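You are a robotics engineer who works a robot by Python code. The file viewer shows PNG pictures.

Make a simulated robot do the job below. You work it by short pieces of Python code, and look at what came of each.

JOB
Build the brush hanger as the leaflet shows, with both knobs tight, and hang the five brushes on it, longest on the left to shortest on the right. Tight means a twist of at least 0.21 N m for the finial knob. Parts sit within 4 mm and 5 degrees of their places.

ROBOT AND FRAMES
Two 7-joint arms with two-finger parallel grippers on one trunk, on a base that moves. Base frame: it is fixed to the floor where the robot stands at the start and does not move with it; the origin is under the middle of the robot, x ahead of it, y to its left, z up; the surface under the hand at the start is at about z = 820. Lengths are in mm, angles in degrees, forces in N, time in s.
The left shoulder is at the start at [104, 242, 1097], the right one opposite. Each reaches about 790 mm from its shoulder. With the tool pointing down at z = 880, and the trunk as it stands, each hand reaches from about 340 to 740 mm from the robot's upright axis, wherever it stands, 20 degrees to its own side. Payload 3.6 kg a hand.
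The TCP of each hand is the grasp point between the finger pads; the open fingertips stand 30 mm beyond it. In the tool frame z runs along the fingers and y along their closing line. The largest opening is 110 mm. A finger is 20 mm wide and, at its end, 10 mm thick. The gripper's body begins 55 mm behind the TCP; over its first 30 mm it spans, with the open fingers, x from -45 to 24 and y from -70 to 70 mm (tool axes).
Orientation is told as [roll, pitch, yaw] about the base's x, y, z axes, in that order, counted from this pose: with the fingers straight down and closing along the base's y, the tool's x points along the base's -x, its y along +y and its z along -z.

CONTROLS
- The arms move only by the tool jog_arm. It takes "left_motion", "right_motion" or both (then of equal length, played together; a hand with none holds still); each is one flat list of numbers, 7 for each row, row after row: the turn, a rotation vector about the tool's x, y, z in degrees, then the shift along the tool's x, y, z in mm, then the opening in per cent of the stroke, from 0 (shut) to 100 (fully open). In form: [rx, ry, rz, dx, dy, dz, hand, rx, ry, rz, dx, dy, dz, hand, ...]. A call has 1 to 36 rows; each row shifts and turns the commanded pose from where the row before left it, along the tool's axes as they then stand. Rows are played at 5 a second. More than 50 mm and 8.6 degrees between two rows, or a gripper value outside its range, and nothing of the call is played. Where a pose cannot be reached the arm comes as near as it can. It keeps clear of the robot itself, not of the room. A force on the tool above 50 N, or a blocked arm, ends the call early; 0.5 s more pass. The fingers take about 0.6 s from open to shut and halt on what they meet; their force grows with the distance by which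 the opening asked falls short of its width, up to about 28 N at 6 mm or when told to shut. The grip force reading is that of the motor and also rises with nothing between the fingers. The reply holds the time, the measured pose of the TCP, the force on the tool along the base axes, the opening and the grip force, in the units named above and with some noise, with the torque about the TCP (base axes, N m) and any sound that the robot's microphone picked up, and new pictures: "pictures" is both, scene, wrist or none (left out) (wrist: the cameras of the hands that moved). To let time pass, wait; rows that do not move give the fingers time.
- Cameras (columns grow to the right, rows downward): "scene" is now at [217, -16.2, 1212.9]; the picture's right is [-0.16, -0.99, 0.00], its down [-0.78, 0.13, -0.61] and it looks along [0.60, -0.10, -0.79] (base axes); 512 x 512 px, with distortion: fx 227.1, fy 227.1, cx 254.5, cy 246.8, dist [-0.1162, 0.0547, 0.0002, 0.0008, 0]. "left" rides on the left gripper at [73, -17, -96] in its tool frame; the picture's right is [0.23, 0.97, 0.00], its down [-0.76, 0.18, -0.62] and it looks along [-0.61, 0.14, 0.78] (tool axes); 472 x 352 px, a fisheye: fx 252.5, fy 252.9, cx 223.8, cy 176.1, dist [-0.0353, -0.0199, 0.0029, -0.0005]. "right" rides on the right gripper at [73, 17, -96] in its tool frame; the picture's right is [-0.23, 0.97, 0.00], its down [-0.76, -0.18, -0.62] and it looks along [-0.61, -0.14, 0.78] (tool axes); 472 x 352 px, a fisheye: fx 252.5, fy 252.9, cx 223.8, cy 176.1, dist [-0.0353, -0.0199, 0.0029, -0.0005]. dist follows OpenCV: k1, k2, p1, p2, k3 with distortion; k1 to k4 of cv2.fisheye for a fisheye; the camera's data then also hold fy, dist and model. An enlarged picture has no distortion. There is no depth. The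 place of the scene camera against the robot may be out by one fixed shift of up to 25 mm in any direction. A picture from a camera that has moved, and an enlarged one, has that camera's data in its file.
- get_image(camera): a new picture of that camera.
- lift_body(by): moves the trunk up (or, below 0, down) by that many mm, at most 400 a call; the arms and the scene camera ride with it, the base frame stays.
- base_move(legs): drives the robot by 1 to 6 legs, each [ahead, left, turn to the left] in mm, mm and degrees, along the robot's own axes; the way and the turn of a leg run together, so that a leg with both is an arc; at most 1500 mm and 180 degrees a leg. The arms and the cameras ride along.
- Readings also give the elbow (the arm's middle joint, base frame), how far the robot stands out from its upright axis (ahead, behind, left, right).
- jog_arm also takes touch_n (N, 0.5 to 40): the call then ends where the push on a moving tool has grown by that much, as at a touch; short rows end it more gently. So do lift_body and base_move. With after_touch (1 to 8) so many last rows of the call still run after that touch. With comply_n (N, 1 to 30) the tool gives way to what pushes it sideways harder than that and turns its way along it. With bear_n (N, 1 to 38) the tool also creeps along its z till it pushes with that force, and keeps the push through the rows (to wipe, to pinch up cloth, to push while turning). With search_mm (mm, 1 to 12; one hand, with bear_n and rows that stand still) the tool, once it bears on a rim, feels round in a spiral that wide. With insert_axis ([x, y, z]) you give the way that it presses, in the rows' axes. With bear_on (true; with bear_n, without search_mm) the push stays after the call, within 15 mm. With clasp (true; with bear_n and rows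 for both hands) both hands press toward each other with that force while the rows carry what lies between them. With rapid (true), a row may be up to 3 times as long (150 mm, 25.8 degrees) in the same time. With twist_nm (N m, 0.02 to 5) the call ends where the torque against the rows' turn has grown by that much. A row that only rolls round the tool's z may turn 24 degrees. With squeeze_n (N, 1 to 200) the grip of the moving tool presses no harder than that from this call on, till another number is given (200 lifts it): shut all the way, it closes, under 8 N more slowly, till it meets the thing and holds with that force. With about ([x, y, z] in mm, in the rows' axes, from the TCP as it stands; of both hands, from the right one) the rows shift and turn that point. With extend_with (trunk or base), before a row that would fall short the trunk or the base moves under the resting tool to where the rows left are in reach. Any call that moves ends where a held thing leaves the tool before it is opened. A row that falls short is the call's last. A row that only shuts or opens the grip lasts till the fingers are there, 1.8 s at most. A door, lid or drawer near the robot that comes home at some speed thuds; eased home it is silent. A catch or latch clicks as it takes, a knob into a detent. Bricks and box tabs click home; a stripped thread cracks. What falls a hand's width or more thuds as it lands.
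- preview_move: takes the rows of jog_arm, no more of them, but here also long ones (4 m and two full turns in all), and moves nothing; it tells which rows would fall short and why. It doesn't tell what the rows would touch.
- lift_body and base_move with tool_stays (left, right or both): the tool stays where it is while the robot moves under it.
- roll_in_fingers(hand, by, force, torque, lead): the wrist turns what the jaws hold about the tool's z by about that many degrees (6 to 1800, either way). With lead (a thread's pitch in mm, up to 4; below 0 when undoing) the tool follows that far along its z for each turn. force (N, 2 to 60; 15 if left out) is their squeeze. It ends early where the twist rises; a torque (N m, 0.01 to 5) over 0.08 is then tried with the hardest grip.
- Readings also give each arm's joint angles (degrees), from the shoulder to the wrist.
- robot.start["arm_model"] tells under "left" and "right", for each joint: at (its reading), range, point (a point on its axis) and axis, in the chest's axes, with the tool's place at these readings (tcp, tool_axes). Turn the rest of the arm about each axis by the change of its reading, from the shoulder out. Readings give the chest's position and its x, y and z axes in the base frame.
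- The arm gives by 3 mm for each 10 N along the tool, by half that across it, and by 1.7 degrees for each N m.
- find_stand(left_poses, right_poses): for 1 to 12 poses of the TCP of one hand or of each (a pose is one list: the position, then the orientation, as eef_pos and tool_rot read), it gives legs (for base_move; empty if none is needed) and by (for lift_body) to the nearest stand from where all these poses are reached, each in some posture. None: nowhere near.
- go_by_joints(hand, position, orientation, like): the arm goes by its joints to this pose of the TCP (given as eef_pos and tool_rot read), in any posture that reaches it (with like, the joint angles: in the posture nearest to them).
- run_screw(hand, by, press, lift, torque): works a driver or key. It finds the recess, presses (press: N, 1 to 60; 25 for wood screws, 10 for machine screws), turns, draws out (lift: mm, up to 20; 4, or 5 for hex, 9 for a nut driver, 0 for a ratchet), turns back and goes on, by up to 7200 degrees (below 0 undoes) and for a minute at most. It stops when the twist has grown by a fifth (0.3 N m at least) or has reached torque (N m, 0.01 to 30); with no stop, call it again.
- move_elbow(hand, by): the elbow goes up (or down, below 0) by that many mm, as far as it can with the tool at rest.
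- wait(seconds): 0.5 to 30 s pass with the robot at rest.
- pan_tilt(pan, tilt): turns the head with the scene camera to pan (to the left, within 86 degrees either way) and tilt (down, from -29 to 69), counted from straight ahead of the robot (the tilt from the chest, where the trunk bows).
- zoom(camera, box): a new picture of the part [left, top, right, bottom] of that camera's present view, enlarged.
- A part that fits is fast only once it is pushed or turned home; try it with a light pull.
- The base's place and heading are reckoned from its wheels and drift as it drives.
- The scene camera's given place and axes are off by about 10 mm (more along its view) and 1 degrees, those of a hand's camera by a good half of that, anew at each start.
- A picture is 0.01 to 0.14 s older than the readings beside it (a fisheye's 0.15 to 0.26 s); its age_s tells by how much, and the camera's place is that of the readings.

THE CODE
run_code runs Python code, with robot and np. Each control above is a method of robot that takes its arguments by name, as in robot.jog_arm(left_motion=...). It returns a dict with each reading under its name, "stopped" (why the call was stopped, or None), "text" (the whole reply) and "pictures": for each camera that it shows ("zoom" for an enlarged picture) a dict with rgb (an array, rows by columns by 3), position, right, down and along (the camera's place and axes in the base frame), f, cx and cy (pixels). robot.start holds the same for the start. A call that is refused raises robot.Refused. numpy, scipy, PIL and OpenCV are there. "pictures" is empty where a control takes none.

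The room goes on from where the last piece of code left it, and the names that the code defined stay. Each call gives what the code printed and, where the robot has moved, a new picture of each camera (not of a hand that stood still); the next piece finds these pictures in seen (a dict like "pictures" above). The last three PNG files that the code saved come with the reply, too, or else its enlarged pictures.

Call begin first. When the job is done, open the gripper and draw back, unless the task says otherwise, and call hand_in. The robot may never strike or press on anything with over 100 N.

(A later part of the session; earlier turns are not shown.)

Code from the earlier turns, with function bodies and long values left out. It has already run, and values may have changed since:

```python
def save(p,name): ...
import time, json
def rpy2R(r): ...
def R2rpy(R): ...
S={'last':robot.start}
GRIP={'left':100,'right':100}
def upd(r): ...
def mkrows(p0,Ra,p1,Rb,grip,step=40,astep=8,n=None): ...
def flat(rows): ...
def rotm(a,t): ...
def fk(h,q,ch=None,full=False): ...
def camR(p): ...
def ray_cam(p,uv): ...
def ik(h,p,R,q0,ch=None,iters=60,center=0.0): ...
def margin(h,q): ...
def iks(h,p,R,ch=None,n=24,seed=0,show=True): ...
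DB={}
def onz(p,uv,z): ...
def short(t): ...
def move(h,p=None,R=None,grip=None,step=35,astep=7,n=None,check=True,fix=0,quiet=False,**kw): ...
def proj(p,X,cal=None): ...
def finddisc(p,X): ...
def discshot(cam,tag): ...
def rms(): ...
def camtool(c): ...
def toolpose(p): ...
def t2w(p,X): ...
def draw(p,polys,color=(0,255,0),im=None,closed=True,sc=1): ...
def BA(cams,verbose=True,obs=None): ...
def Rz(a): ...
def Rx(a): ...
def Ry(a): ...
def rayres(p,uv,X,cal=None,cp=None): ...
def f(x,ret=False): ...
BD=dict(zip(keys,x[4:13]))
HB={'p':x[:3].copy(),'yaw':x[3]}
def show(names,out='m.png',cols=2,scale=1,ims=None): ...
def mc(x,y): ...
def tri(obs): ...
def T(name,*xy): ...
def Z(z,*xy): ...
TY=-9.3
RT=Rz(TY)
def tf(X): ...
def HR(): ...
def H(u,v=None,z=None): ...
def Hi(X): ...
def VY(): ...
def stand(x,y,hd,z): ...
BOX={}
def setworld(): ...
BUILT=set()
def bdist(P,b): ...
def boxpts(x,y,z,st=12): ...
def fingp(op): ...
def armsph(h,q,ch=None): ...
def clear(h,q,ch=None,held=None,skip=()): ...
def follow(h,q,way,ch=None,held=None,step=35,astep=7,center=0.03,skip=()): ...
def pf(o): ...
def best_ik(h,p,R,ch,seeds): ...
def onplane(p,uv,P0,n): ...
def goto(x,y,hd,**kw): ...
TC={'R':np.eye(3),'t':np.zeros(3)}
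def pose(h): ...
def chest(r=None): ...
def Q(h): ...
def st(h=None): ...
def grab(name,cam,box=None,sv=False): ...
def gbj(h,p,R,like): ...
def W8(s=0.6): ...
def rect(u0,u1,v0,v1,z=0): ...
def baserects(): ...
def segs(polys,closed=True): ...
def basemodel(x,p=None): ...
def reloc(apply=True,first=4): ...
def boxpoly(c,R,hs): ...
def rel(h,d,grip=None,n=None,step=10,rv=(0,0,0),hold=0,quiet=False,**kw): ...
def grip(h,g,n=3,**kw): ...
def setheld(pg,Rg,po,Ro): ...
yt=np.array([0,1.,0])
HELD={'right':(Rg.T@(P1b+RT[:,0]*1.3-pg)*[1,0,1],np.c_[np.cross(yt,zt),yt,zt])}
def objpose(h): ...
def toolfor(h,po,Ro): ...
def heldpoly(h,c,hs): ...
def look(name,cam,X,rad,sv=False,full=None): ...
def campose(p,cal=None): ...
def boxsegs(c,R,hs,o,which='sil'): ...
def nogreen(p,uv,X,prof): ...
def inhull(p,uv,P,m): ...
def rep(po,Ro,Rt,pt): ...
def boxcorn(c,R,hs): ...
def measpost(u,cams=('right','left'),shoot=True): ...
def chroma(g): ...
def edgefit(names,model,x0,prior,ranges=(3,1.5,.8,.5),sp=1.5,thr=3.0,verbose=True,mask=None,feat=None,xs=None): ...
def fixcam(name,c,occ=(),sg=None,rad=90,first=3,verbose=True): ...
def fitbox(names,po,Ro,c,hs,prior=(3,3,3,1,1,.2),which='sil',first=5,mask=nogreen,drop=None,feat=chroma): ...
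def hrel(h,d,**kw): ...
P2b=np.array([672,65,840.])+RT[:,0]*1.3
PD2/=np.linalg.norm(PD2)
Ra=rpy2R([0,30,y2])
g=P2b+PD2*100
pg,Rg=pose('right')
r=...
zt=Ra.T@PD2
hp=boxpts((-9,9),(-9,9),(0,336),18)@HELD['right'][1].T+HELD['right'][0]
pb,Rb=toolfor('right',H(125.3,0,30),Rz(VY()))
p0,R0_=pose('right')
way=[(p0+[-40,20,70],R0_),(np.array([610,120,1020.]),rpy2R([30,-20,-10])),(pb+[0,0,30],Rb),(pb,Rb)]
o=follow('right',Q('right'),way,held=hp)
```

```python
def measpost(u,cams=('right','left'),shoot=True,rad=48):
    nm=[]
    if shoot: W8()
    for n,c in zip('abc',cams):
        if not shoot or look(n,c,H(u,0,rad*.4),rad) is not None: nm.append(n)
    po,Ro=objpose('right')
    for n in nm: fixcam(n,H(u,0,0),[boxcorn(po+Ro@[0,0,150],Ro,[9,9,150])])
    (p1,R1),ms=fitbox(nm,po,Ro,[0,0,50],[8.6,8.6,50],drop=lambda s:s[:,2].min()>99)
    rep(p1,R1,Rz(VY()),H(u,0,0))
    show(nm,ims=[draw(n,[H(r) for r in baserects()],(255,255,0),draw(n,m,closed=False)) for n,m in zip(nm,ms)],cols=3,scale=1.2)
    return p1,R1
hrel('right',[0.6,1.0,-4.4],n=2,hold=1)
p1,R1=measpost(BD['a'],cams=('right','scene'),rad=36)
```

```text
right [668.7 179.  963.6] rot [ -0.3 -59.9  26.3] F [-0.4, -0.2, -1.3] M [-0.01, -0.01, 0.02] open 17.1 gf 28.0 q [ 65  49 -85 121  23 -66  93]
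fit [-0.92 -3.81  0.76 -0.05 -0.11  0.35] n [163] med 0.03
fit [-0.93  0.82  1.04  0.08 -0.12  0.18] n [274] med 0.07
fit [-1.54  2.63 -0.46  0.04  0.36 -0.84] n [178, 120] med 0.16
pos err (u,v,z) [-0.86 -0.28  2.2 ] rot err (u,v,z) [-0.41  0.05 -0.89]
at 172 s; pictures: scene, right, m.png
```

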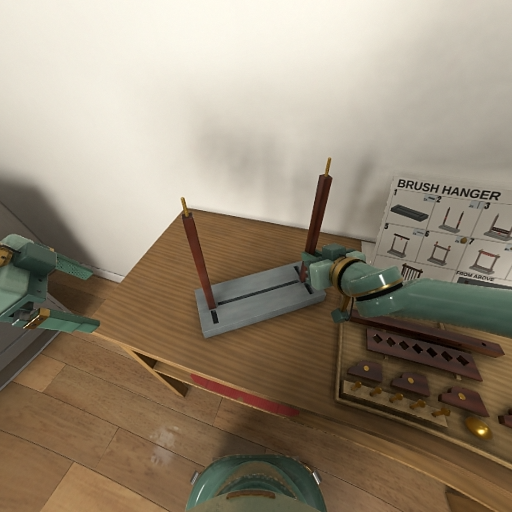

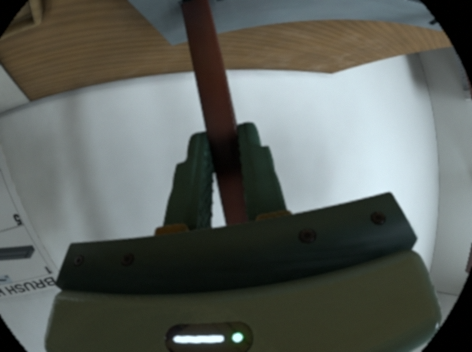

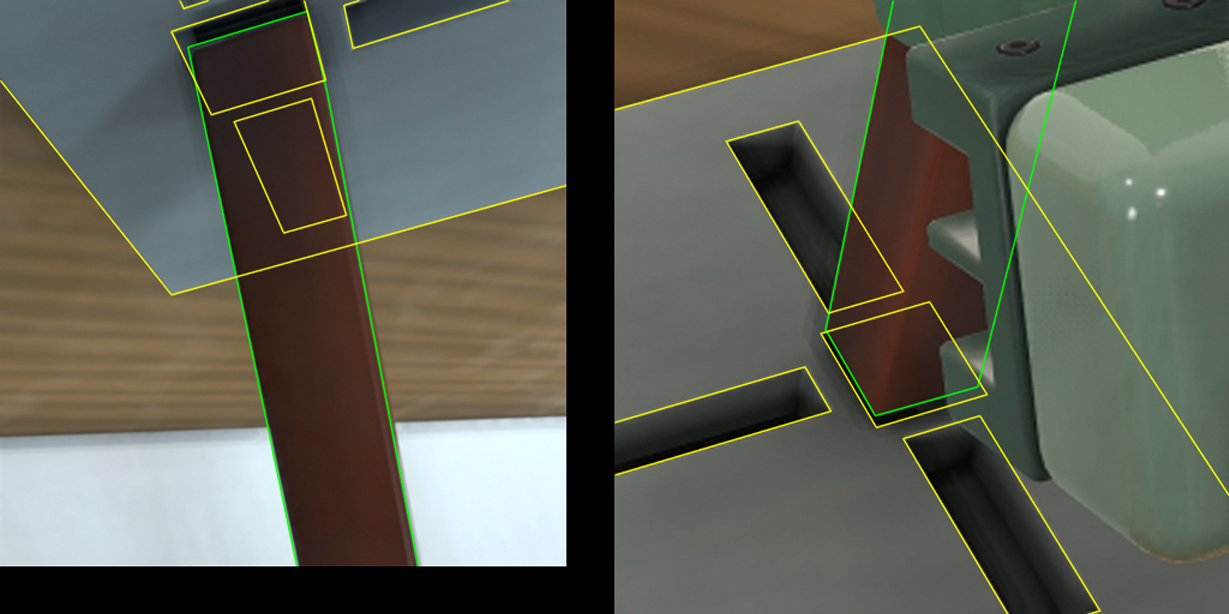

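```python
def probe(h,dirv,gap,offs,enter=4.0,tn=4,step=1.0):
    """go gap+enter along dirv; on touch back off and try next lateral offset (world vectors)"""
    dirv=np.array(dirv,float); cur=np.zeros(3)
    for k,o in enumerate(offs):
        o=np.array(o,float)
        if np.linalg.norm(o-cur)>0: rel(h,o-cur,n=1,quiet=True)
        cur=o; a=pose(h)[0]
        r=rel(h,dirv*(gap+enter),step=step,touch_n=tn,quiet=True,hold=1); d=(pose(h)[0]-a)@dirv
        print('try',k,np.round(o@HR(),1),'went %.1f'%d,'stop' if r['stopped'] else 'free',r[h+'_contact_force'],r[h+'_moment'])
        if not r['stopped'] or d>gap+enter-1.2: return True
        rel(h,-dirv*2.0,n=1,quiet=True); gap=1.7
    return False
def ring(r,ax=(0,1)):
    out=[]
    for a,b in [(0,0),(1,1),(-1,1),(-1,-1),(1,-1),(2,0),(0,2),(-2,0),(0,-2)]:
        v=np.zeros(3); v[ax[0]]=a*r; v[ax[1]]=b*r; out.append(HR()@v)
    return out
hrel('right',[0.9,0.3,0],rv=(0,0,.3),n=1,quiet=True)
z0=pose('right')[0][2]
if probe('right',[0,0,-1],2.2,ring(0.5)[:5]):
    r=hrel('right',[0,0,-26],step=2,touch_n=7); print(z0-pose('right')[0][2])
W8(); look('a','right',H(125.3,-4,2),22); look('b','scene',H(125,0,2),22); show(['a','b'])
```

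```text
try 0 [0. 0. 0.] went 4.3 free [2.4, -0.5, 0.1] [-0.04, -0.17, -0.05]
right [669.1 178.9 939.3] rot [  0.6 -60.1  26.1] F [0.4, 0.5, 1.6] M [-0.02, -0.09, -0.03] open 17.1 gf 27.9 q [ 63  49 -86 118  18 -62  94]
STOPPED: stopped in row 13 (right hand): the force on the tool changed by as much as was asked; the commanded pose now lies on the row's line, as far along as the tool got
25.0
at 179 s; pictures: scene, right, m.png
```

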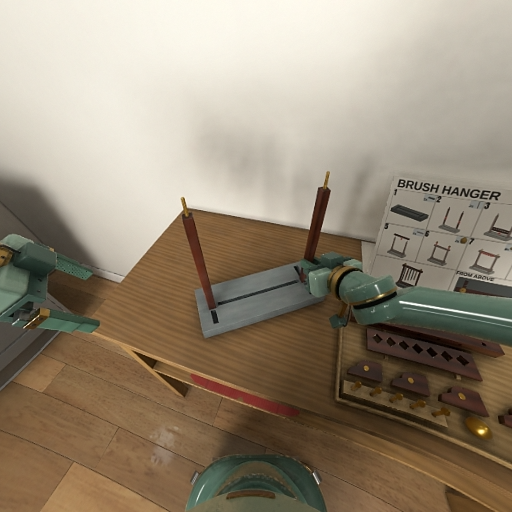

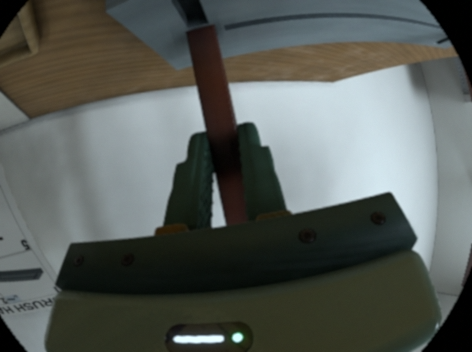

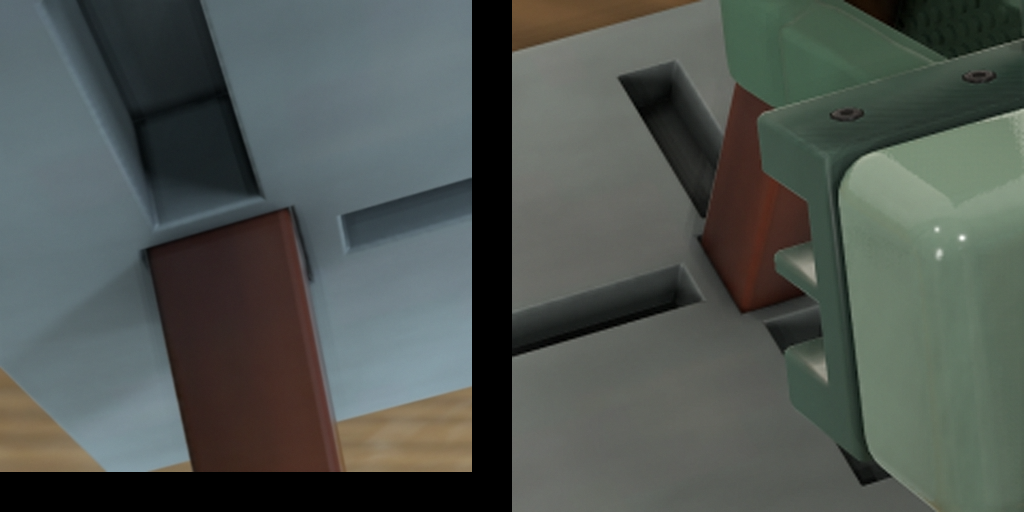

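```python
r=hrel('right',[0,0,-4],step=0.7,touch_n=9); 
grip('right',45)
p0,R0_=pose('right'); move('right',p0-R0_[:,2]*50,R0_,step=15)
BUILT.add('R'); setworld()
way=[(np.array([590,40,1000.]),rpy2R([10,-30,0])),(np.array([500,-75,945.]),rpy2R([0,0,-9.3]))]
pf(follow('right',Q('right'),way))
for p_,R_ in way: move('right',p_,R_,grip=100)
W8()
look('a','right',[548,25,839],50); look('b','right',[515,-160,839],50)
look('c','scene',H(-125,0,280),35); look('d','scene',H(125,0,280),35)
mp=[]
for u in (-1,1): mp+=boxpoly(H(u*BD['a'],0,126),HR(),[9,9,150])
show(list('abcd'),ims=[DB['a']['rgb'],DB['b']['rgb'],draw('c',mp),draw('d',mp)])
```

```text
right [668.9 178.9 939.2] rot [  0.5 -60.2  26.1] F [2.1, 1.3, 1.5] M [0.06, -0.18, -0.03] open 17.1 gf 27.8 q [ 62  49 -86 118  17 -62  94]
STOPPED: stopped in row 6 (right hand): the force on the tool changed by as much as was asked; the commanded pose now lies on the row's line, as far along as the tool got
right [671.2 179.1 938.8] rot [  0.4 -60.1  26.2] F [-0.7, 0.1, -0.4] M [0.02, 0.04, 0.0] open 49.3 gf 0.0 q [ 62  49 -86 118  17 -62  94]
right [630.2 160.6 965.2] rot [  0.5 -60.1  26.2] F [-0.8, 0.4, -0.2] M [0.02, 0.01, -0.02] open 49.3 gf 0.0 q [ 61  55 -84 129  20 -68  96]
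    q [ 74.  74. -78. 136.  76. -81.  96.] marg 7 err 0.0 dq 10 clear 79.8 hand-tray
    q [ 71.  87. -82. 131. 105. -92.  90.] marg 8 err 0.0 dq 7 clear 142.5 hand-postR
right [590.3  40.  999.9] rot [  9.8 -29.8  -0.1] F [0.5, -0.7, -0.2] M [-0.01, -0.01, -0.01] open 110.0 gf 0.0 q [ 75  74 -79 136  76 -81  96]
right [501.6 -76.  943.4] rot [ 0.   0.1 -9.1] F [0.5, -0.8, 0.6] M [0.02, -0.05, 0.02] open 110.0 gf 0.0 q [ 71  87 -82 131 105 -92  89]
at 186 s; pictures: scene, right, m.png
```

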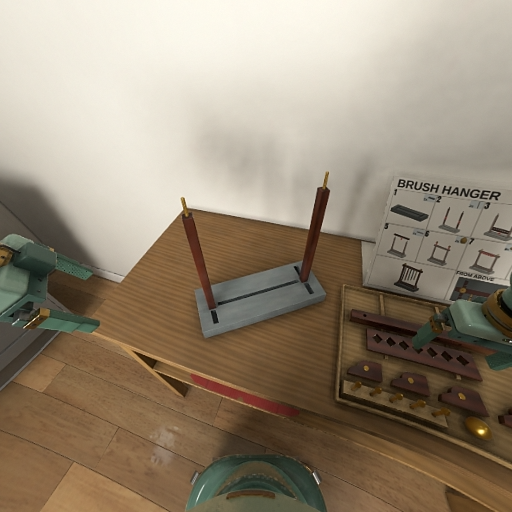

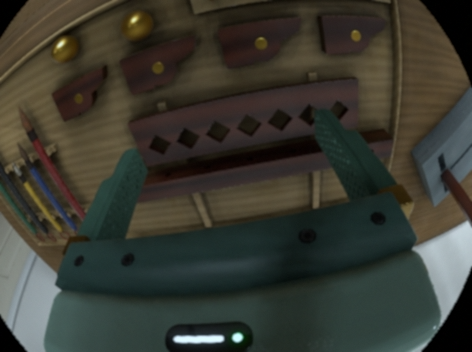

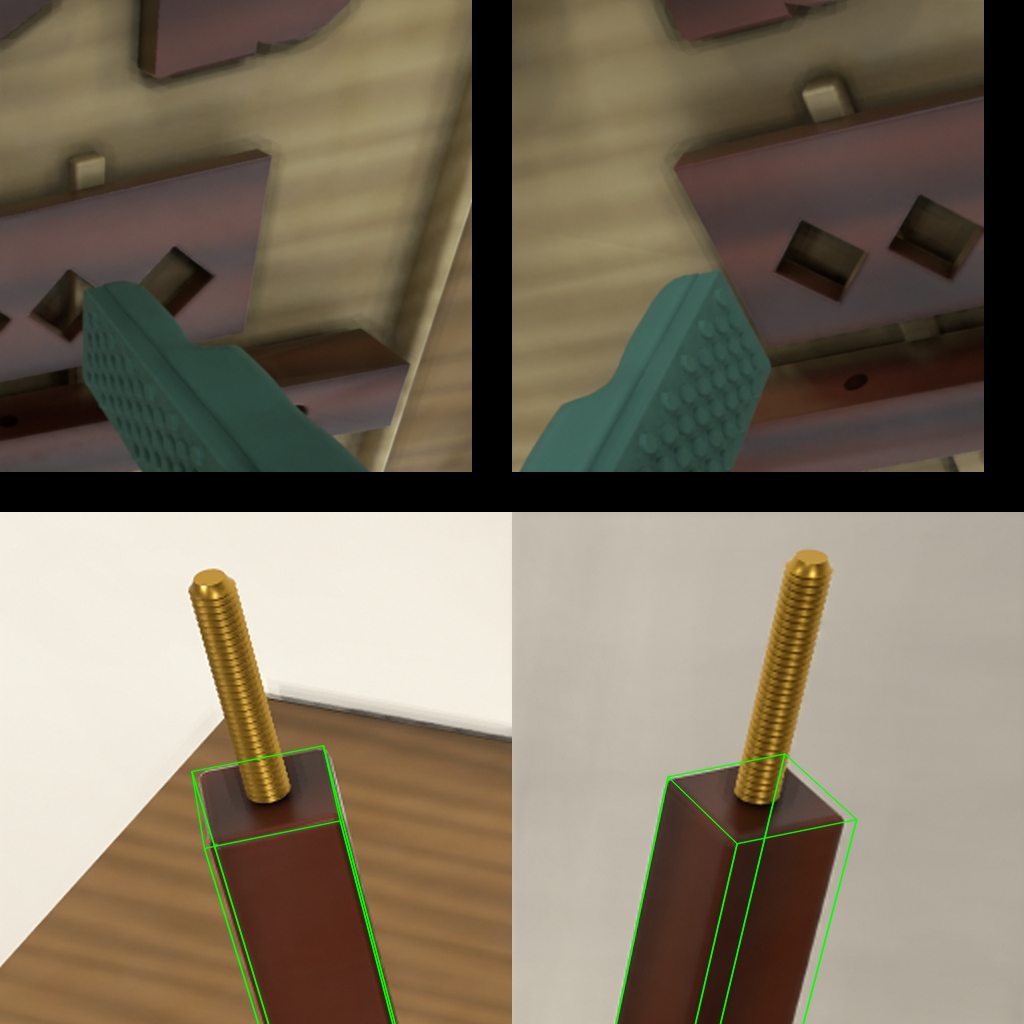

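```python
PC=Z(838.5,(271,157),(244,332),(674,170)); print(PC,tf(PC)); print(np.linalg.norm(PC[0]-PC[1]),np.linalg.norm(PC[0]-PC[2]))
print('diamond',tf(Z(838.5,(175,247),(215,277),(803,221),(840,303),(775,263),(868,254))))
print('thick',onplane(*mc(258,149),PC[0],RT[:,0]))
move('right',[500,-75,1000],rpy2R([0,0,-9.3]))
upd(robot.pan_tilt(pan=-35,tilt=35))
p,_=grab('fs','scene'); save(p,'fs.png')
```

```text
[[ 522.89   49.16  838.5 ]
 [ 573.89   41.2   838.5 ]
 [ 487.84 -169.49  838.5 ]] [[508.08 133.02 838.5 ]
 [559.69 133.4  838.5 ]
 [508.82 -88.42 838.5 ]]
51.614906777592104 221.44178969908003
diamond [[527.4  110.26 838.5 ]
 [539.27 122.51 838.5 ]
 [527.66 -65.05 838.5 ]
 [551.4  -65.03 838.5 ]
 [536.87 -76.11 838.5 ]
 [539.62 -53.29 838.5 ]]
thick [[522.98  49.69 830.52]]
right [ 499.5  -75.1 1000.9] rot [ 0.   0.  -9.1] F [-0.7, 0.0, -0.3] M [-0.01, 0.01, 0.04] open 110.0 gf 0.1 q [  77   90  -76  133  118 -103   94]
at 189 s; pictures: scene, right, fs.png
```

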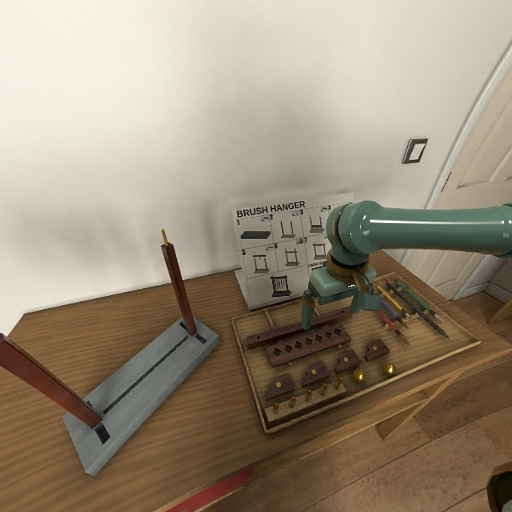

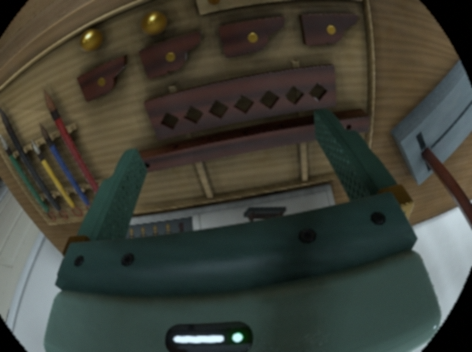

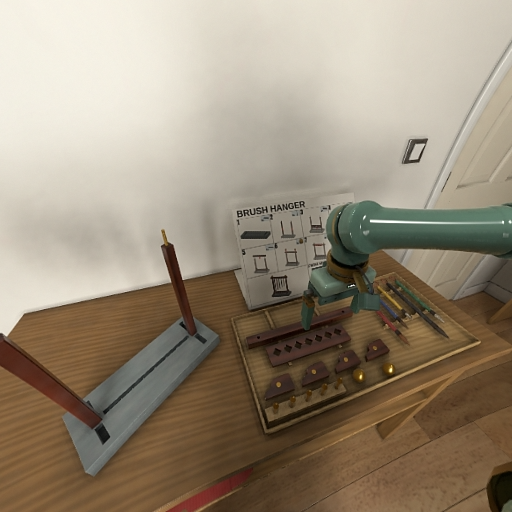

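```python
def sweep(h,p,R,ch,q0,rng=60,dst=6):
    """solutions along the self-motion from q0"""
    p=np.array(p,float); q,e=ik(h,p,R,q0,ch,iters=50,center=0.2)
    if e>1: return []
    out=[q]
    for sg in (-1,1):
        qq=q.copy(); prev=None
        for i in range(int(rng/dst)):
            pp,RR,pts,axs=fk(h,qq,ch,True); J=np.vstack([np.cross(axs,pp-pts).T,200*axs.T]); nv=np.linalg.svd(J)[2][-1]
            nv=nv*(sg if prev is None else np.sign(nv@prev)); prev=nv
            qq,e=ik(h,p,R,qq+nv*dst*1.5,ch,iters=8)
            if e>1 or margin(h,qq)<3: break
            out.append(qq)
    return out
def bestclear(h,p,R,ch,q0,mm=12,skip=()):
    L=[(clear(h,q,ch,skip=skip),margin(h,q),q) for q in sweep(h,p,R,ch,q0) if margin(h,q)>=mm]
    return max(L,key=lambda a:a[0][0]) if L else None
def armclear(h,q,ch=None):
    A,lab,p,R=armsph(h,q,ch); k=[i for i,l in enumerate(lab) if l!='hand']; A=A[k]; best=(1e9,'')
    for n,b in BOX.items():
        d=bdist(A[:,:3],b)-A[:,3]; i=d.argmin()
        if d[i]<best[0]: best=(round(float(d[i])),lab[k[i]]+'-'+n)
    return best
def bestarm(h,p,R,ch,q0,mm=12):
    L=[(armclear(h,q,ch),round(margin(h,q)),np.round(q).astype(int).tolist()) for q in sweep(h,p,R,ch,q0) if margin(h,q)>=mm]
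    return max(L,key=lambda a:min(a[0][0],60)+a[1]*.2) if L else None
def brtool(su,sv,al=22):
    z=HR()@[0,-sv*np.sin(np.radians(al)),-np.cos(np.radians(al))]; x=HR()@[0,sv*np.cos(np.radians(al)),-np.sin(np.radians(al))]
    R=np.c_[x,np.cross(z,x),z]; return H(su*BD['a'],sv*34,14)-z*30,R
t=time.time()
for (xp,y,hd,z) in [(100,50,-9,1220),(100,130,-20,1220),(110,50,-30,1220),(110,130,-40,1220),(110,130,-40,1300),(110,220,-40,1220)]:
    x=(xp+0.1616*y)/0.987; ch=stand(x,y,hd,z); print('stand',round(x),y,hd,z)
    print('  panel',bestarm('left',H(15,0,40),rpy2R([0,0,HB['yaw']]),ch,[80,30,-85,90,110,-95,20]))
    for su,sv in [(-1,-1),(1,-1),(-1,1),(1,1)]:
        p,R=brtool(su,sv); print('  br',su,sv,bestarm('left',p,R,ch,[80,30,-85,80,110,-95,100 if sv<0 else -80]))
print(time.time()-t)
```

```text
stand 110 50 -9 1220
  panel ((27, 'fore-postL'), 19, [37, 31, -19, 93, 97, -145, 23])
  br -1 -1 ((39, 'neck-postL'), 16, [56, 83, -79, 128, 67, -81, 115])
  br 1 -1 ((39, 'neck-postR'), 42, [54, 33, -60, 100, 76, -122, 130])
  br -1 1 ((22, 'fore-postL'), 30, [70, 61, -77, 67, 134, -113, -104])
  br 1 1 None
stand 123 130 -20 1220
  panel ((-14, 'fore-postL'), 24, [29, 42, -21, 107, 103, -140, 38])
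  br -1 -1 None
  br 1 -1 ((39, 'neck-postR'), 20, [39, 27, -42, 107, 77, -144, 144])
  br -1 1 ((39, 'neck-postL'), 36, [22, 67, -20, 90, 128, -124, -82])
  br 1 1 ((16, 'elbow-postL'), 16, [56, 21, -21, 55, 108, -148, -64])
stand 120 50 -30 1220
  panel ((-30, 'fore-postL'), 31, [96, 91, -116, 113, 101, -77, 13])
  br -1 -1 None
  br 1 -1 ((39, 'elbow-postL'), 21, [18, 52, -24, 123, 78, -131, 139])
  br -1 1 ((23, 'fore-postL'), 28, [94, 98, -116, 85, 136, -94, -115])
  br 1 1 ((19, 'elbow-postL'), 15, [38, 45, -11, 71, 124, -149, -63])
stand 133 130 -40 1220
  panel ((2, 'fore-postL'), 21, [-10, 109, -27, 123, 94, -50, 25])
  br -1 -1 None
  br 1 -1 ((-16, 'upper-postL'), 14, [14, 50, -22, 127, 85, -143, 158])
  br -1 1 ((39, 'neck-postL'), 33, [86, 112, -112, 101, 131, -85, -108])
  br 1 1 ((-2, 'upper-postL'), 18, [105, 71, -129, 84, 142, -78, -93])
stand 133 130 -40 1300
  panel ((-12, 'fore-postL'), 14, [91, 83, -133, 110, 86, -57, 26])
  br -1 -1 None
  br 1 -1 ((39, 'neck-postR'), 32, [5, 35, -17, 112, 56, -126, 132])
  br -1 1 ((39, 'neck-postL'), 29, [68, 96, -116, 89, 135, -63, -122])
  br 1 1 ((39, 'neck-postR'), 14, [85, 59, -128, 66, 150, -68, -107])
stand 147 220 -40 1220
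  panel ((5, 'fore-postL'), 15, [109, 80, -132, 125, 94, -75, 46])
  br -1 -1 None
  br 1 -1 None
  br -1 1 ((39, 'neck-postL'), 31, [55, 104, -88, 113, 128, -69, -98])
  br 1 1 ((1, 'upper-postL'), 18, [104, 59, -129, 84, 143, -72, -86])
1.8298017978668213
at 189 s; pictures: none, as the robot has not moved
```

```python
t=time.time(); RES={}
for h in ['left','right']:
  for xp in [115]:
    for y in [-100,0,100,200,300,400,500]:
      for hd in ([-45,-30,-15,0] if h=='left' else [0,15,30,45,60]):
        for z in [1150,1230,1310]:
            x=(xp+0.1616*y)/0.987; ch=stand(x,y,hd,z)
            sh=fk(h,np.zeros(7),ch,True)[2][1]
            for key in ['panel',(-1,-1),(1,-1),(-1,1),(1,1)]:
                if key=='panel': p,R=H(0,0,40),rpy2R([0,0,HB['yaw']+(0 if h=='left' else 180)]); q7=20 if h=='left' else -20
                else: p,R=brtool(*key,al=20); q7=100 if key[1]<0 else -80
                if not 300<np.linalg.norm(p-R[:,2]*190-sh)<590: continue
                b=bestarm(h,p,R,ch,[80,30,-85,80,110,-95,q7],mm=15)
                if b: RES.setdefault((h,key),[]).append((b[0][0],b[1],(round(x),y,hd,z),b[0][1],b[2]))
for k,v in RES.items():
    v.sort(key=lambda a:-(min(a[0],60)+0.5*a[1])); print(k,len(v),'good',sum(a[0]>=30 for a in v))
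    for a in v[:5]: print('   ',a)
print(time.time()-t)
```

```text
('left', 'panel') 74 good 27
    (56, 53, (100, -100, -15, 1310), 'fore-postL', [20, 42, -2, 69, 76, -111, -25])
    (58, 44, (100, -100, 0, 1310), 'fore-postL', [50, 31, -39, 46, 78, -98, -32])
    (57, 36, (117, 0, 0, 1310), 'fore-postL', [36, 13, -8, 64, 56, -120, -21])
    (58, 33, (117, 0, -45, 1310), 'wrist-postL', [-33, 108, -44, 101, 118, -11, -28])
    (58, 31, (100, -100, 0, 1230), 'wrist-postL', [45, 30, -13, 70, 81, -133, -14])
('left', (-1, 1)) 71 good 53
    (34, 56, (166, 300, -15, 1310), 'neck-postL', [41, 42, -56, 84, 108, -107, -73])
    (34, 55, (182, 400, -15, 1310), 'neck-postL', [55, 32, -77, 82, 109, -94, -66])
    (34, 54, (149, 200, -15, 1310), 'neck-postL', [34, 49, -45, 80, 110, -110, -85])
    (34, 54, (198, 500, -30, 1310), 'neck-postL', [53, 38, -78, 90, 104, -85, -52])
    (34, 50, (149, 200, -30, 1310), 'neck-postL', [8, 72, -33, 94, 114, -87, -91])
('left', (1, 1)) 46 good 12
    (34, 46, (198, 500, -45, 1230), 'neck-postR', [72, 23, -70, 53, 116, -98, -55])
    (34, 44, (198, 500, -45, 1150), 'neck-postR', [75, 29, -58, 71, 120, -115, -35])
    (34, 38, (182, 400, -30, 1150), 'neck-postR', [83, 23, -72, 68, 126, -110, -46])
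    (32, 38, (117, 0, -45, 1310), 'fore-postR', [10, 72, -31, 63, 126, -91, -107])
    (28, 46, (182, 400, -45, 1230), 'upper-postL', [66, 43, -69, 75, 118, -97, -53])
('left', (-1, -1)) 32 good 32
    (34, 58, (100, -100, 0, 1310), 'neck-postL', [47, 69, -75, 86, 72, -57, 71])
    (34, 48, (100, -100, -15, 1310), 'neck-postL', [37, 90, -83, 96, 64, -38, 84])
    (34, 44, (100, -100, -30, 1310), 'neck-postL', [30, 103, -100, 100, 27, -17, 123])
    (34, 43, (117, 0, 0, 1310), 'neck-postL', [46, 65, -77, 101, 63, -70, 95])
    (34, 42, (100, -100, 0, 1230), 'neck-postL', [57, 80, -75, 102, 78, -66, 75])
('left', (1, -1)) 45 good 38
    (34, 58, (100, -100, 0, 1310), 'neck-postR', [61, 35, -83, 73, 70, -77, 95])
    (34, 54, (100, -100, -15, 1310), 'neck-postR', [50, 58, -76, 90, 67, -77, 106])
    (34, 53, (100, -100, 0, 1230), 'neck-postR', [69, 43, -79, 91, 78, -92, 105])
    (34, 51, (117, 0, -15, 1310), 'neck-postR', [51, 46, -76, 93, 67, -90, 120])
    (34, 51, (117, 0, 0, 1230), 'neck-postR', [71, 32, -84, 93, 79, -101, 121])
('right', (1, -1)) 67 good 66
    (34, 62, (100, -100, 60, 1310), 'neck-postR', [54, 46, -76, 82, 68, -79, 100])
    (34, 55, (117, 0, 45, 1310), 'neck-postR', [53, 41, -77, 89, 65, -82, 96])
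    (34, 55, (166, 300, 0, 1310), 'neck-postR', [57, 32, -85, 89, 68, -71, 57])
    (34, 54, (100, -100, 45, 1230), 'neck-postR', [71, 31, -79, 82, 77, -92, 99])
    (34, 51, (133, 100, 30, 1310), 'neck-postR', [52, 37, -79, 93, 63, -81, 88])
('right', 'panel') 59 good 36
    (58, 54, (198, 500, 0, 1310), 'wrist-postL', [52, 36, -75, 90, 88, -96, -35])
    (58, 42, (182, 400, 15, 1310), 'wrist-postL', [27, 28, -40, 96, 79, -122, -22])
    (58, 40, (182, 400, 0, 1310), 'wrist-postL', [47, 17, -65, 79, 82, -108, -29])
    (58, 39, (198, 500, 15, 1310), 'wrist-postL', [23, 48, -42, 105, 83, -107, -29])
    (58, 35, (198, 500, 0, 1230), 'wrist-postL', [46, 36, -51, 106, 99, -129, -18])
('right', (-1, -1)) 40 good 39
    (34, 49, (117, 0, 60, 1230), 'neck-postL', [64, 26, -71, 85, 77, -110, 123])
    (34, 49, (133, 100, 60, 1310), 'neck-postL', [41, 32, -65, 95, 62, -105, 121])
    (34, 44, (133, 100, 45, 1230), 'neck-postL', [72, 21, -88, 95, 80, -105, 128])
    (34, 43, (117, 0, 60, 1310), 'neck-postL', [66, 20, -91, 65, 73, -83, 114])
    (34, 41, (149, 200, 45, 1310), 'neck-postL', [47, 31, -79, 103, 62, -103, 123])
('right', (1, 1)) 57 good 0
    (24, 34, (133, 100, 60, 1230), 'fore-postR', [71, 70, -86, 81, 130, -102, -106])
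    (22, 38, (149, 200, 60, 1230), 'fore-postR', [42, 87, -63, 96, 126, -95, -112])
    (27, 25, (133, 100, 60, 1150), 'fore-postR', [79, 79, -78, 94, 139, -116, -94])
    (18, 39, (149, 200, 60, 1310), 'fore-postR', [66, 74, -104, 81, 125, -79, -124])
    (25, 24, (117, 0, 60, 1150), 'fore-postR', [85, 60, -80, 73, 140, -121, -91])
('right', (-1, 1)) 46 good 13
    (34, 34, (182, 400, 60, 1310), 'neck-postL', [64, 75, -105, 110, 107, -71, -95])
    (34, 33, (198, 500, 45, 1310), 'neck-postL', [71, 70, -113, 111, 106, -74, -100])
    (34, 31, (166, 300, 60, 1310), 'neck-postL', [77, 58, -116, 94, 119, -71, -97])
    (34, 28, (182, 400, 30, 1310), 'neck-postL', [80, 29, -119, 81, 125, -78, -107])
    (34, 28, (182, 400, 45, 1310), 'neck-postL', [79, 52, -119, 98, 116, -73, -99])
37.856302976608276
at 189 s; pictures: none, as the robot has not moved
```

```python
def rob():
    x,y,hd=S['last']['robot x, y, heading']; p=TC['R']@[x,y,0]+TC['t']
    return p[0],p[1],hd+np.degrees(np.arctan2(TC['R'][1,0],TC['R'][0,0]))
def RB(a,l,z): x,y,hd=rob(); return Rz(hd)@[a,l,z]+[x,y,0]
def simdrive(x,y,hd,held={}):
    x0,y0,h0=rob(); cp,cR=chest(); best=(1e9,'')
    for t in np.linspace(0,1,15):
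        dR=Rz((hd-h0)*t); c=np.array([x0+(x-x0)*t,y0+(y-y0)*t,0]); ch=(dR@(cp-[x0,y0,0])+c,dR@cR)
        for h in ['left','right']:
            b=clear(h,Q(h),ch,held.get(h)); best=min(best,(float(b[0]),h+' '+b[1]))
    return best
def goto(x,y,hd,minclear=35,held={},**kw):
    b=simdrive(x,y,hd,held); print('drive clear',b)
    assert b[0]>minclear and tf([x,y,0])[0]<122
    x0,y0,h0=rob(); d=Rz(-h0)@[x-x0,y-y0,0]
    r=upd(robot.base_move(legs=[[float(d[0]),float(d[1]),float(hd-h0)]],**kw)); print(np.round(rob(),1),r['stopped'],r['chest position']); return r
def go(h,way,held=None,minclear=15,skip=(),**kw):
    o=follow(h,Q(h),way,held=held,skip=skip)
    if min(a[4][0] for a in o)<minclear or max(a[2] for a in o)>2: pf(o); raise RuntimeError('plan')
    print('plan clear',min((float(a[4][0]),a[4][1]) for a in o),'marg',min(a[1] for a in o))
    for i,(p_,R_) in enumerate(way):
        r=move(h,p_,R_,quiet=i<len(way)-1,**kw)
        if r['stopped'] or 'out of reach' in r['text']: raise RuntimeError('stopped')
    return r
def aim(X):
    cp,cR=chest(); x,y,hd=rob(); d=Rz(-hd)@(np.array(X)-(cp+cR@[100,0,130])); pit=np.degrees(np.arcsin(-cR[2,0]))
    return upd(robot.pan_tilt(pan=float(np.clip(np.degrees(np.arctan2(d[1],d[0])),-80,80)),tilt=float(np.clip(np.degrees(np.arctan2(-d[2],np.hypot(d[0],d[1])))-pit,-25,62))))
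go('left',[(RB(310,400,1000),rpy2R([0,0,-10]))])
r=upd(robot.lift_body(by=70)); print(r['chest position'],r['chest axes'])
goto(105,-20,-5)
aim([560,120,850]); reloc(first=6)
```

```text
plan clear (189.3, 'hand-postL') marg 9
left [ 377.1  689.9 1000.5] rot [-0.  -0.1 -9.9] F [0.4, -0.2, -0.7] M [-0.03, 0.0, 0.03] open 109.8 gf 0.1 q [ 64  95 -65 133 117 -99  51]
[153.7, 257.9, 1288.6] [[0.9876, 0.1394, -0.0725], [-0.1398, 0.9902, -0.0001], [0.0718, 0.0102, 0.9974]]
drive clear (57.8, 'left hand-postL')
[ 77.6 -10.   -4.9] None [99.8, -11.5, 1287.3]
fit [-3.27  0.39 -0.    0.12] n [432, 285] med 0.12
at 196 s; pictures: scene, right, left, rl.png
```

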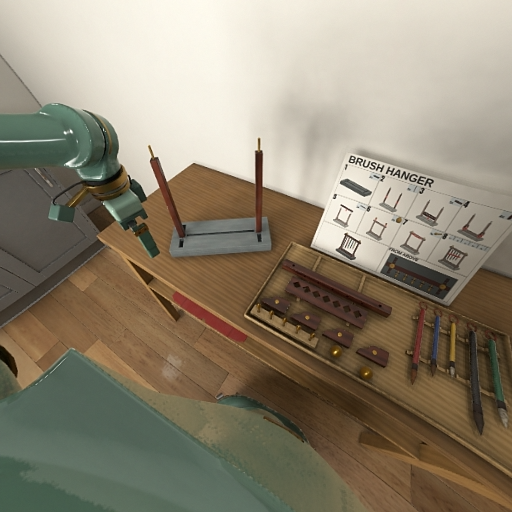

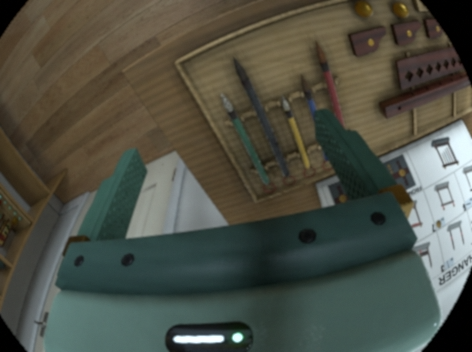

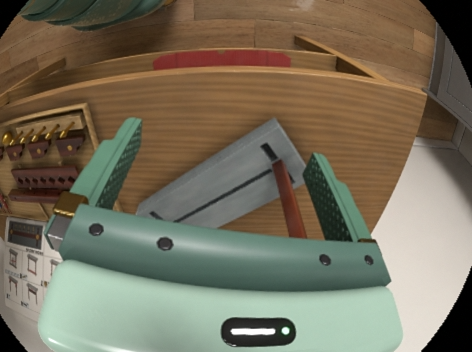

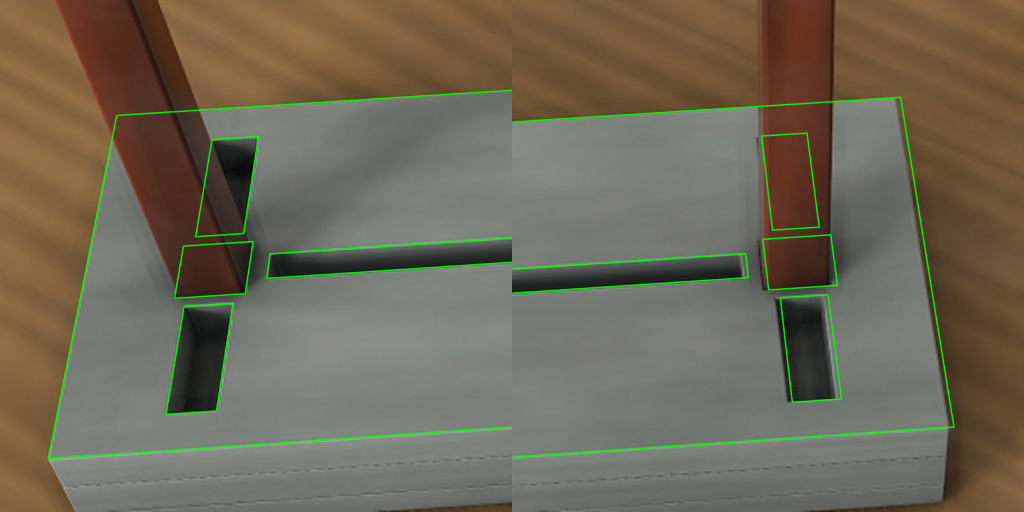

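```python
def TF(x,y,z): return RT@np.array([x,y,z],float)
Rg=rpy2R([0,0,TY+90])
GRIP['right']=31
go('right',[(TF(560,-40,980),rpy2R([0,0,TY+45])),(TF(580.2,17.8,900),Rg)],fix=1); W8()
BEAM=dict(c=TF(580.2,17.8,842.5),R=Rz(TY-90),hs=[156,11,11.5])
PAN=dict(c=TF(534,22.3,834.8),R=Rz(TY-90),hs=[110.3,26,4])
look('a','right',TF(570,40,845),60); look('b','scene',TF(570,20,850),70)
mp=boxpoly(**BEAM)[1:2]+boxpoly(**PAN)[1:2]
show(['a','b'],ims=[draw('a',mp),draw('b',mp)],scale=1.2); print(tf(toolpose(DB['a'])[0]))
```

```text
plan clear (100.0, 'hand-tray') marg 14
right [577.  -78.1 899.4] rot [-0.1 -0.1 80.6] F [0.4, 0.1, 0.5] M [0.01, -0.01, -0.01] open 34.7 gf 0.0 q [  57    2  -64   62   82 -110    0]
[581.48  16.66 900.01]
at 203 s; pictures: scene, right, m.png
```

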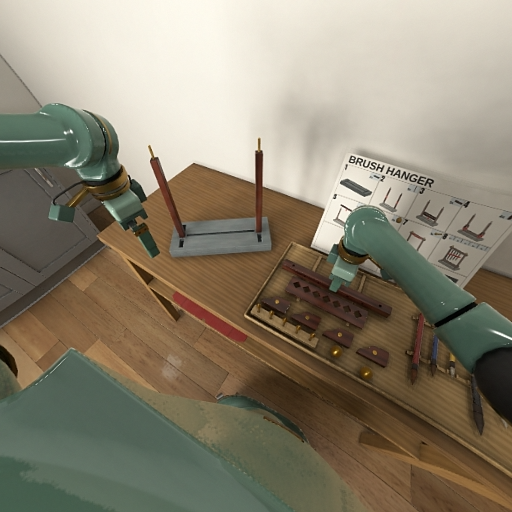

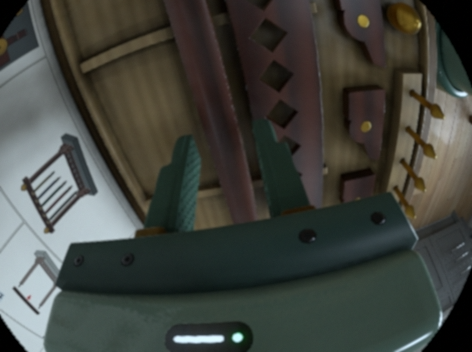

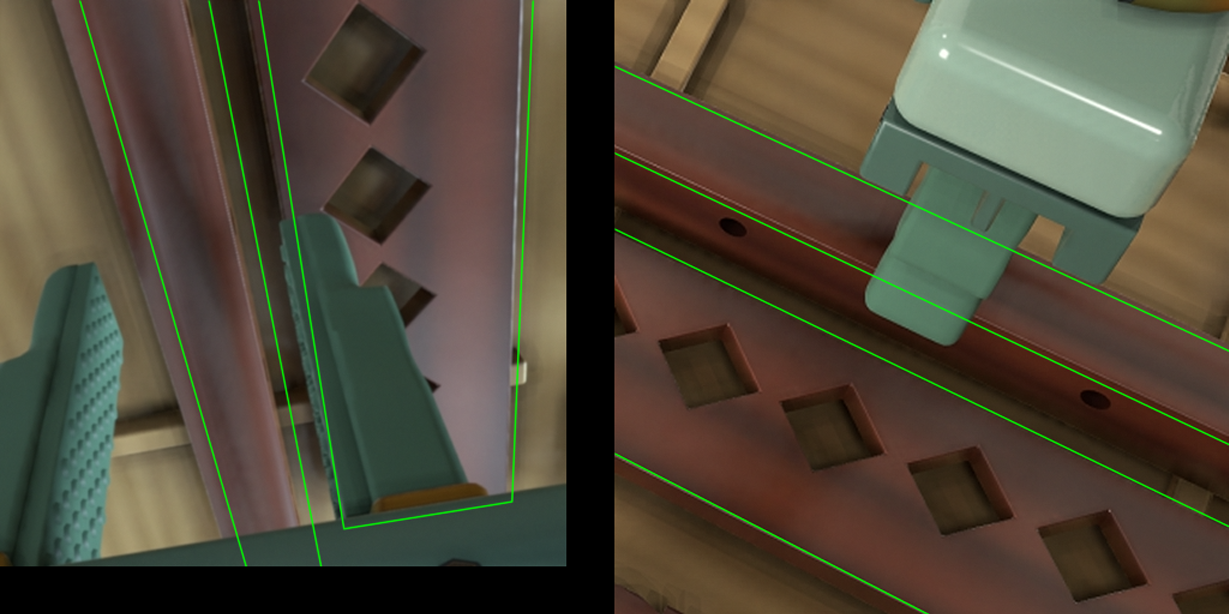

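```python
def occl():
    L=[]
    for k in ['postL','postR','panel','beam']:
        if k in BOX: L.append(boxcorn(*BOX[k]))
    return L+OCC
OCC=[]
def reloc(cam='scene',apply=True,first=4,us=(-115,115),rad=70):
    full=grab('_full',cam)[0]; nm=[]
    for n,u in zip(['rlL','rlR'],us):
        if look(n,cam,H(u,0,0),rad,full=full) is not None: nm.append(n)
    def mask(p,uv,X,prof):
        ok=nogreen(p,uv,X,prof)
        for P in occl(): ok&=~inhull(p,uv,P,8)
        return ok
    x=edgefit(nm,basemodel,np.zeros(4),np.array([5,5,0.001,.5]),ranges=(first,first*.7,2,1,.6),mask=mask,sp=2)
    show(nm,'rl.png',ims=[draw(n,basemodel(x),closed=False) for n in nm],scale=.8)
    if apply:
        Rc=Rz(-x[3]); tc=HB['p']-Rc@(HB['p']+x[:3]); TC['t']=Rc@TC['t']+tc; TC['R']=Rc@TC['R']
    return x
go('left',[(H(-30,-130,130),rpy2R([0,0,15]))]); W8()
reloc('left')
look('a','right',TF(570,40,845),60); show(['a'],ims=[draw('a',mp)]); print(tf(toolpose(DB['a'])[0]))
```

```text
plan clear (65.6, 'hand-postL') marg 16
left [508.2 272.5 978.8] rot [ 0.4 -0.1 14.9] F [0.5, -0.3, -0.1] M [0.01, 0.01, -0.01] open 109.8 gf 0.1 q [  43   59  -48  112  105 -117  102]
fit [ 1.12  0.05 -0.    0.06] n [169, 99] med 0.11
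[579.91  16.94 899.55]
at 205 s; pictures: scene, left, rl.png, m.png
```

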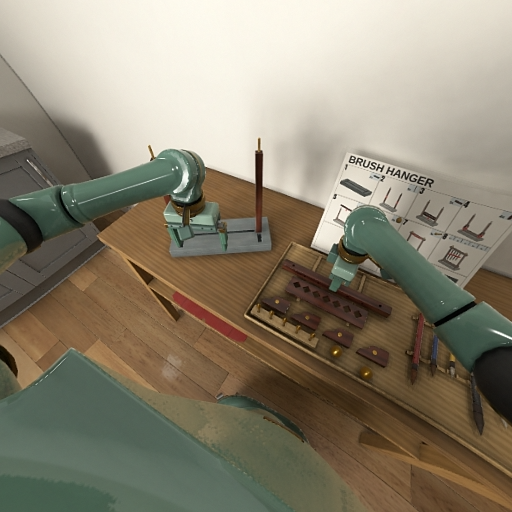

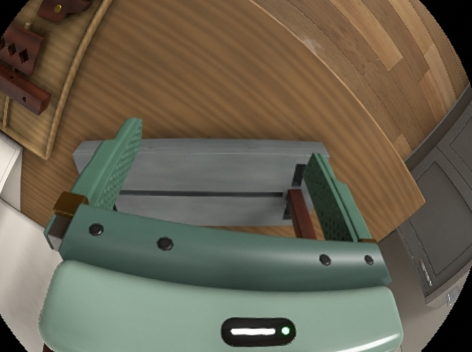

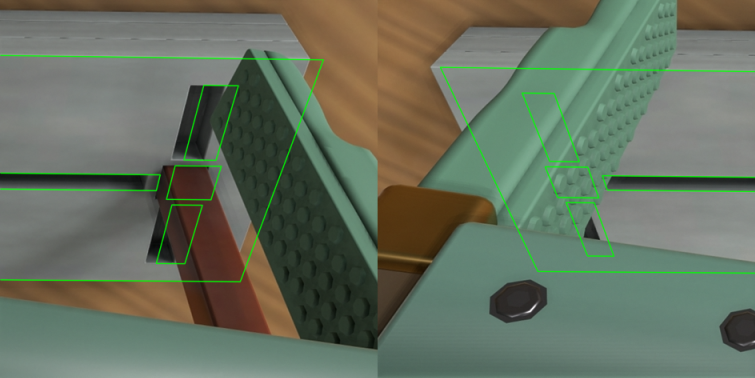

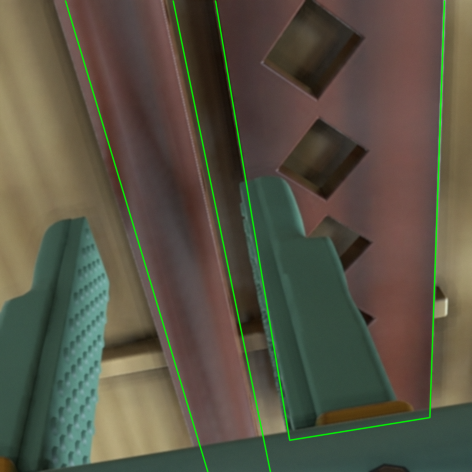

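```python
go('left',[(H(0,-100,130),rpy2R([0,0,20]))],grip=0); W8()
reloc('left',first=10)
look('a','right',TF(545,40,840),80); show(['a'],ims=[draw('a',mp)]); print(tf(toolpose(DB['a'])[0]))
```

```text
plan clear (64.5, 'hand-postL') marg 37
left [545.6 261.1 982.6] rot [ 0.   0.3 20.1] F [0.7, -0.1, 0.6] M [-0.01, 0.0, -0.03] open 0.1 gf 21.5 q [  48   53  -50  103  106 -119  105]
fit [ 2.62 -4.03 -0.    0.03] n [270, 279] med 0.11
[576.56  20.46 899.55]
at 206 s; pictures: scene, left, rl.png, m.png
```

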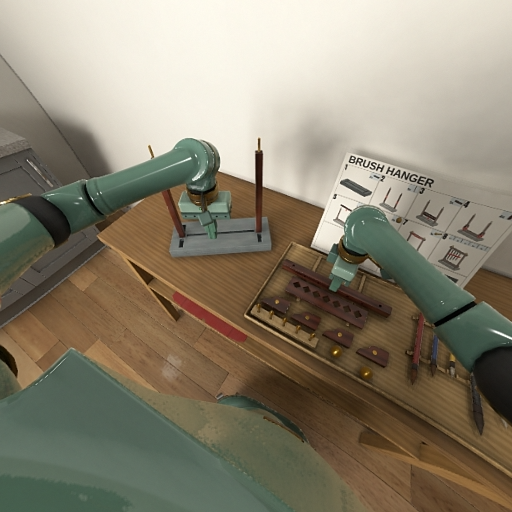

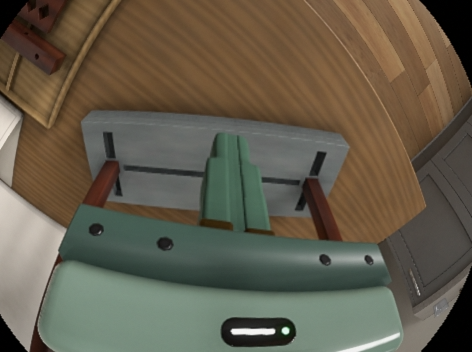

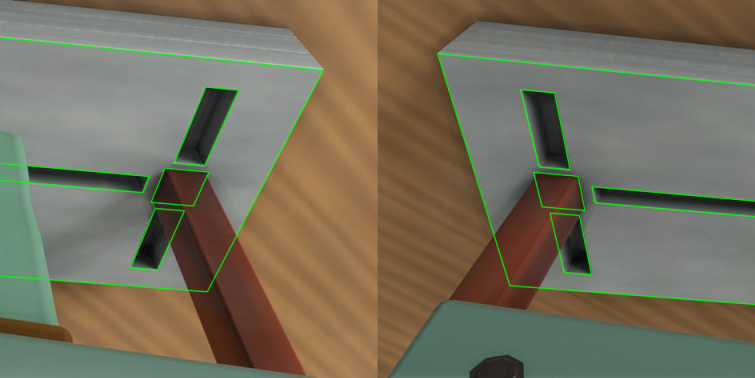

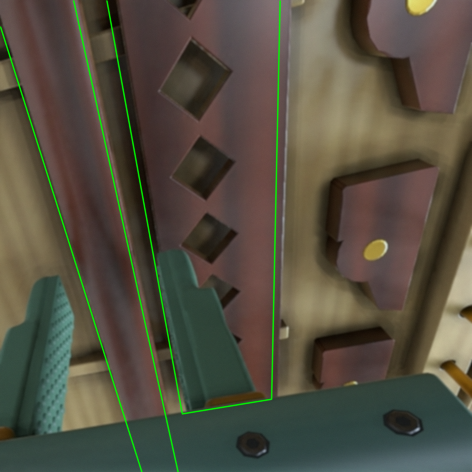

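```python
go('left',[(H(-20,-150,170),rpy2R([0,0,0]))],grip=40)
rel('right',TF(0.8,0,0),n=1,quiet=True)
r=rel('right',[0,0,872.5-pose('right')[0][2]],touch_n=3,step=5)
assert not r['stopped']
r=grip('right',0); assert 19<r['right_opening']<23
rel('right',[0,0,4],n=2,quiet=True); rel('right',TF(40,0,0),step=8)
r=rel('right',[0,0,-6],step=1,touch_n=2.5)
grip('right',32); rel('right',[0,0,30])
```

```text
plan clear (68.9, 'hand-postL') marg 27
left [ 493.2  257.6 1019.2] rot [-0.1 -0.3  0.4] F [-0.1, 0.1, 0.0] M [0.04, 0.0, -0.01] open 44.1 gf 0.0 q [  48   59  -48  118  113 -124   97]
right [572.7 -73.4 875. ] rot [ 0.  0. 81.] F [-0.5, 0.0, 0.8] M [-0.01, 0.02, 0.0] open 34.7 gf 0.1 q [  56    1  -65   57   79 -104   -5]
right [572.9 -73.1 874.5] rot [ 0.1  0.  80.9] F [-0.7, 0.3, 0.6] M [-0.02, 0.02, 0.01] open 21.4 gf 28.1 q [  56    1  -65   56   79 -104   -5]
right [612.8 -80.4 877.8] rot [ 0.1  0.  81. ] F [-0.7, 0.8, -1.2] M [0.01, -0.02, 0.0] open 21.4 gf 28.2 q [ 62  -6 -63  38  77 -98 -17]
right [612.5 -79.1 874.1] rot [ 0.  0. 81.] F [0.4, 1.3, -0.8] M [0.02, -0.02, 0.01] open 21.4 gf 27.8 q [ 62  -6 -63  37  76 -96 -18]
STOPPED: stopped in row 6 (right hand): the force on the tool changed by as much as was asked; the commanded pose now lies on the row's line, as far along as the tool got
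right [612.8 -80.7 872.9] rot [ 0.1  0.  81. ] F [-0.2, -0.1, 0.7] M [-0.02, -0.02, -0.03] open 35.6 gf 0.0 q [ 62  -6 -63  37  76 -96 -18]
right [611.7 -81.1 903.4] rot [ 0.1 -0.1 80.9] F [-0.4, 0.1, 0.1] M [0.01, 0.02, 0.04] open 35.6 gf 0.2 q [  62   -4  -62   45   80 -104  -12]
at 217 s; pictures: scene, right, left
```

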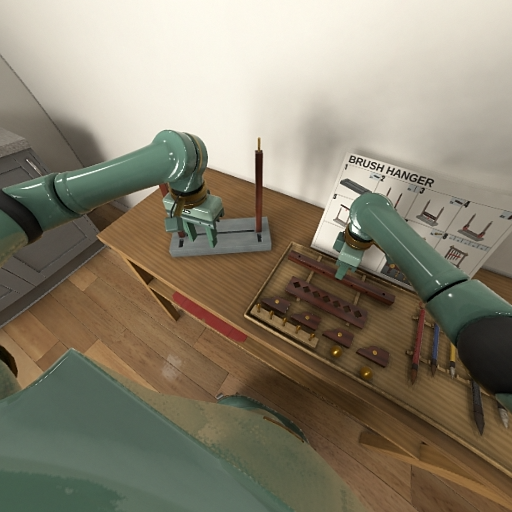

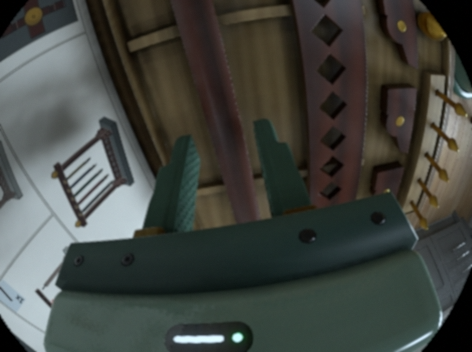

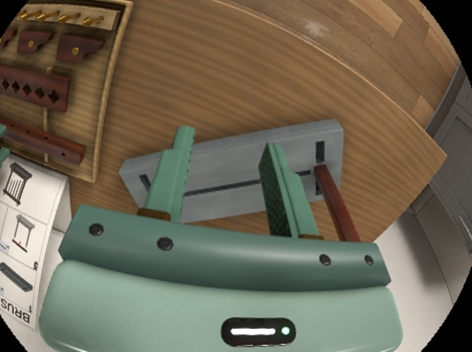

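```python
go('right',[(TF(531,47,890),Rg)],grip=57); W8()
look('a','right',TF(531,80,838),65)
def fitrect(names,c,R,hx,hy,prior=(3,3,.001,1),first=5,mask=nogreen,feat=None,ranges=None):
    def model(x,p=None): return segs([rect(-hx,hx,-hy,hy)])@(Rz(x[3])@R).T+c+x[:3]
    x=edgefit(names,model,np.zeros(4),np.array(prior,float),ranges=ranges or (first,first*.6,1.5,.8),mask=mask,feat=feat,thr=1.5)
    return c+x[:3],Rz(x[3])@R,model(x)
c,R,m=fitrect(['a'],TF(531,24,838.8),Rz(TY-90),110.3,26)
print(tf(c),tf(toolpose(DB['a'])[0])); show(['a'],ims=[draw('a',m,closed=False)],scale=1.2)
```

```text
plan clear (90.0, 'hand-tray') marg 22
right [532.8 -38.4 888.5] rot [-0.1  0.2 80.4] F [0.3, 0.5, -0.4] M [-0.01, -0.01, -0.02] open 62.6 gf 0.0 q [  53    1  -66   69   80 -113    9]
fit [ 0.63  0.28 -0.    0.  ] n [201] med 0.14
[531.58  24.38 838.8 ] [531.45  48.53 888.29]
at 219 s; pictures: scene, right, m.png
```

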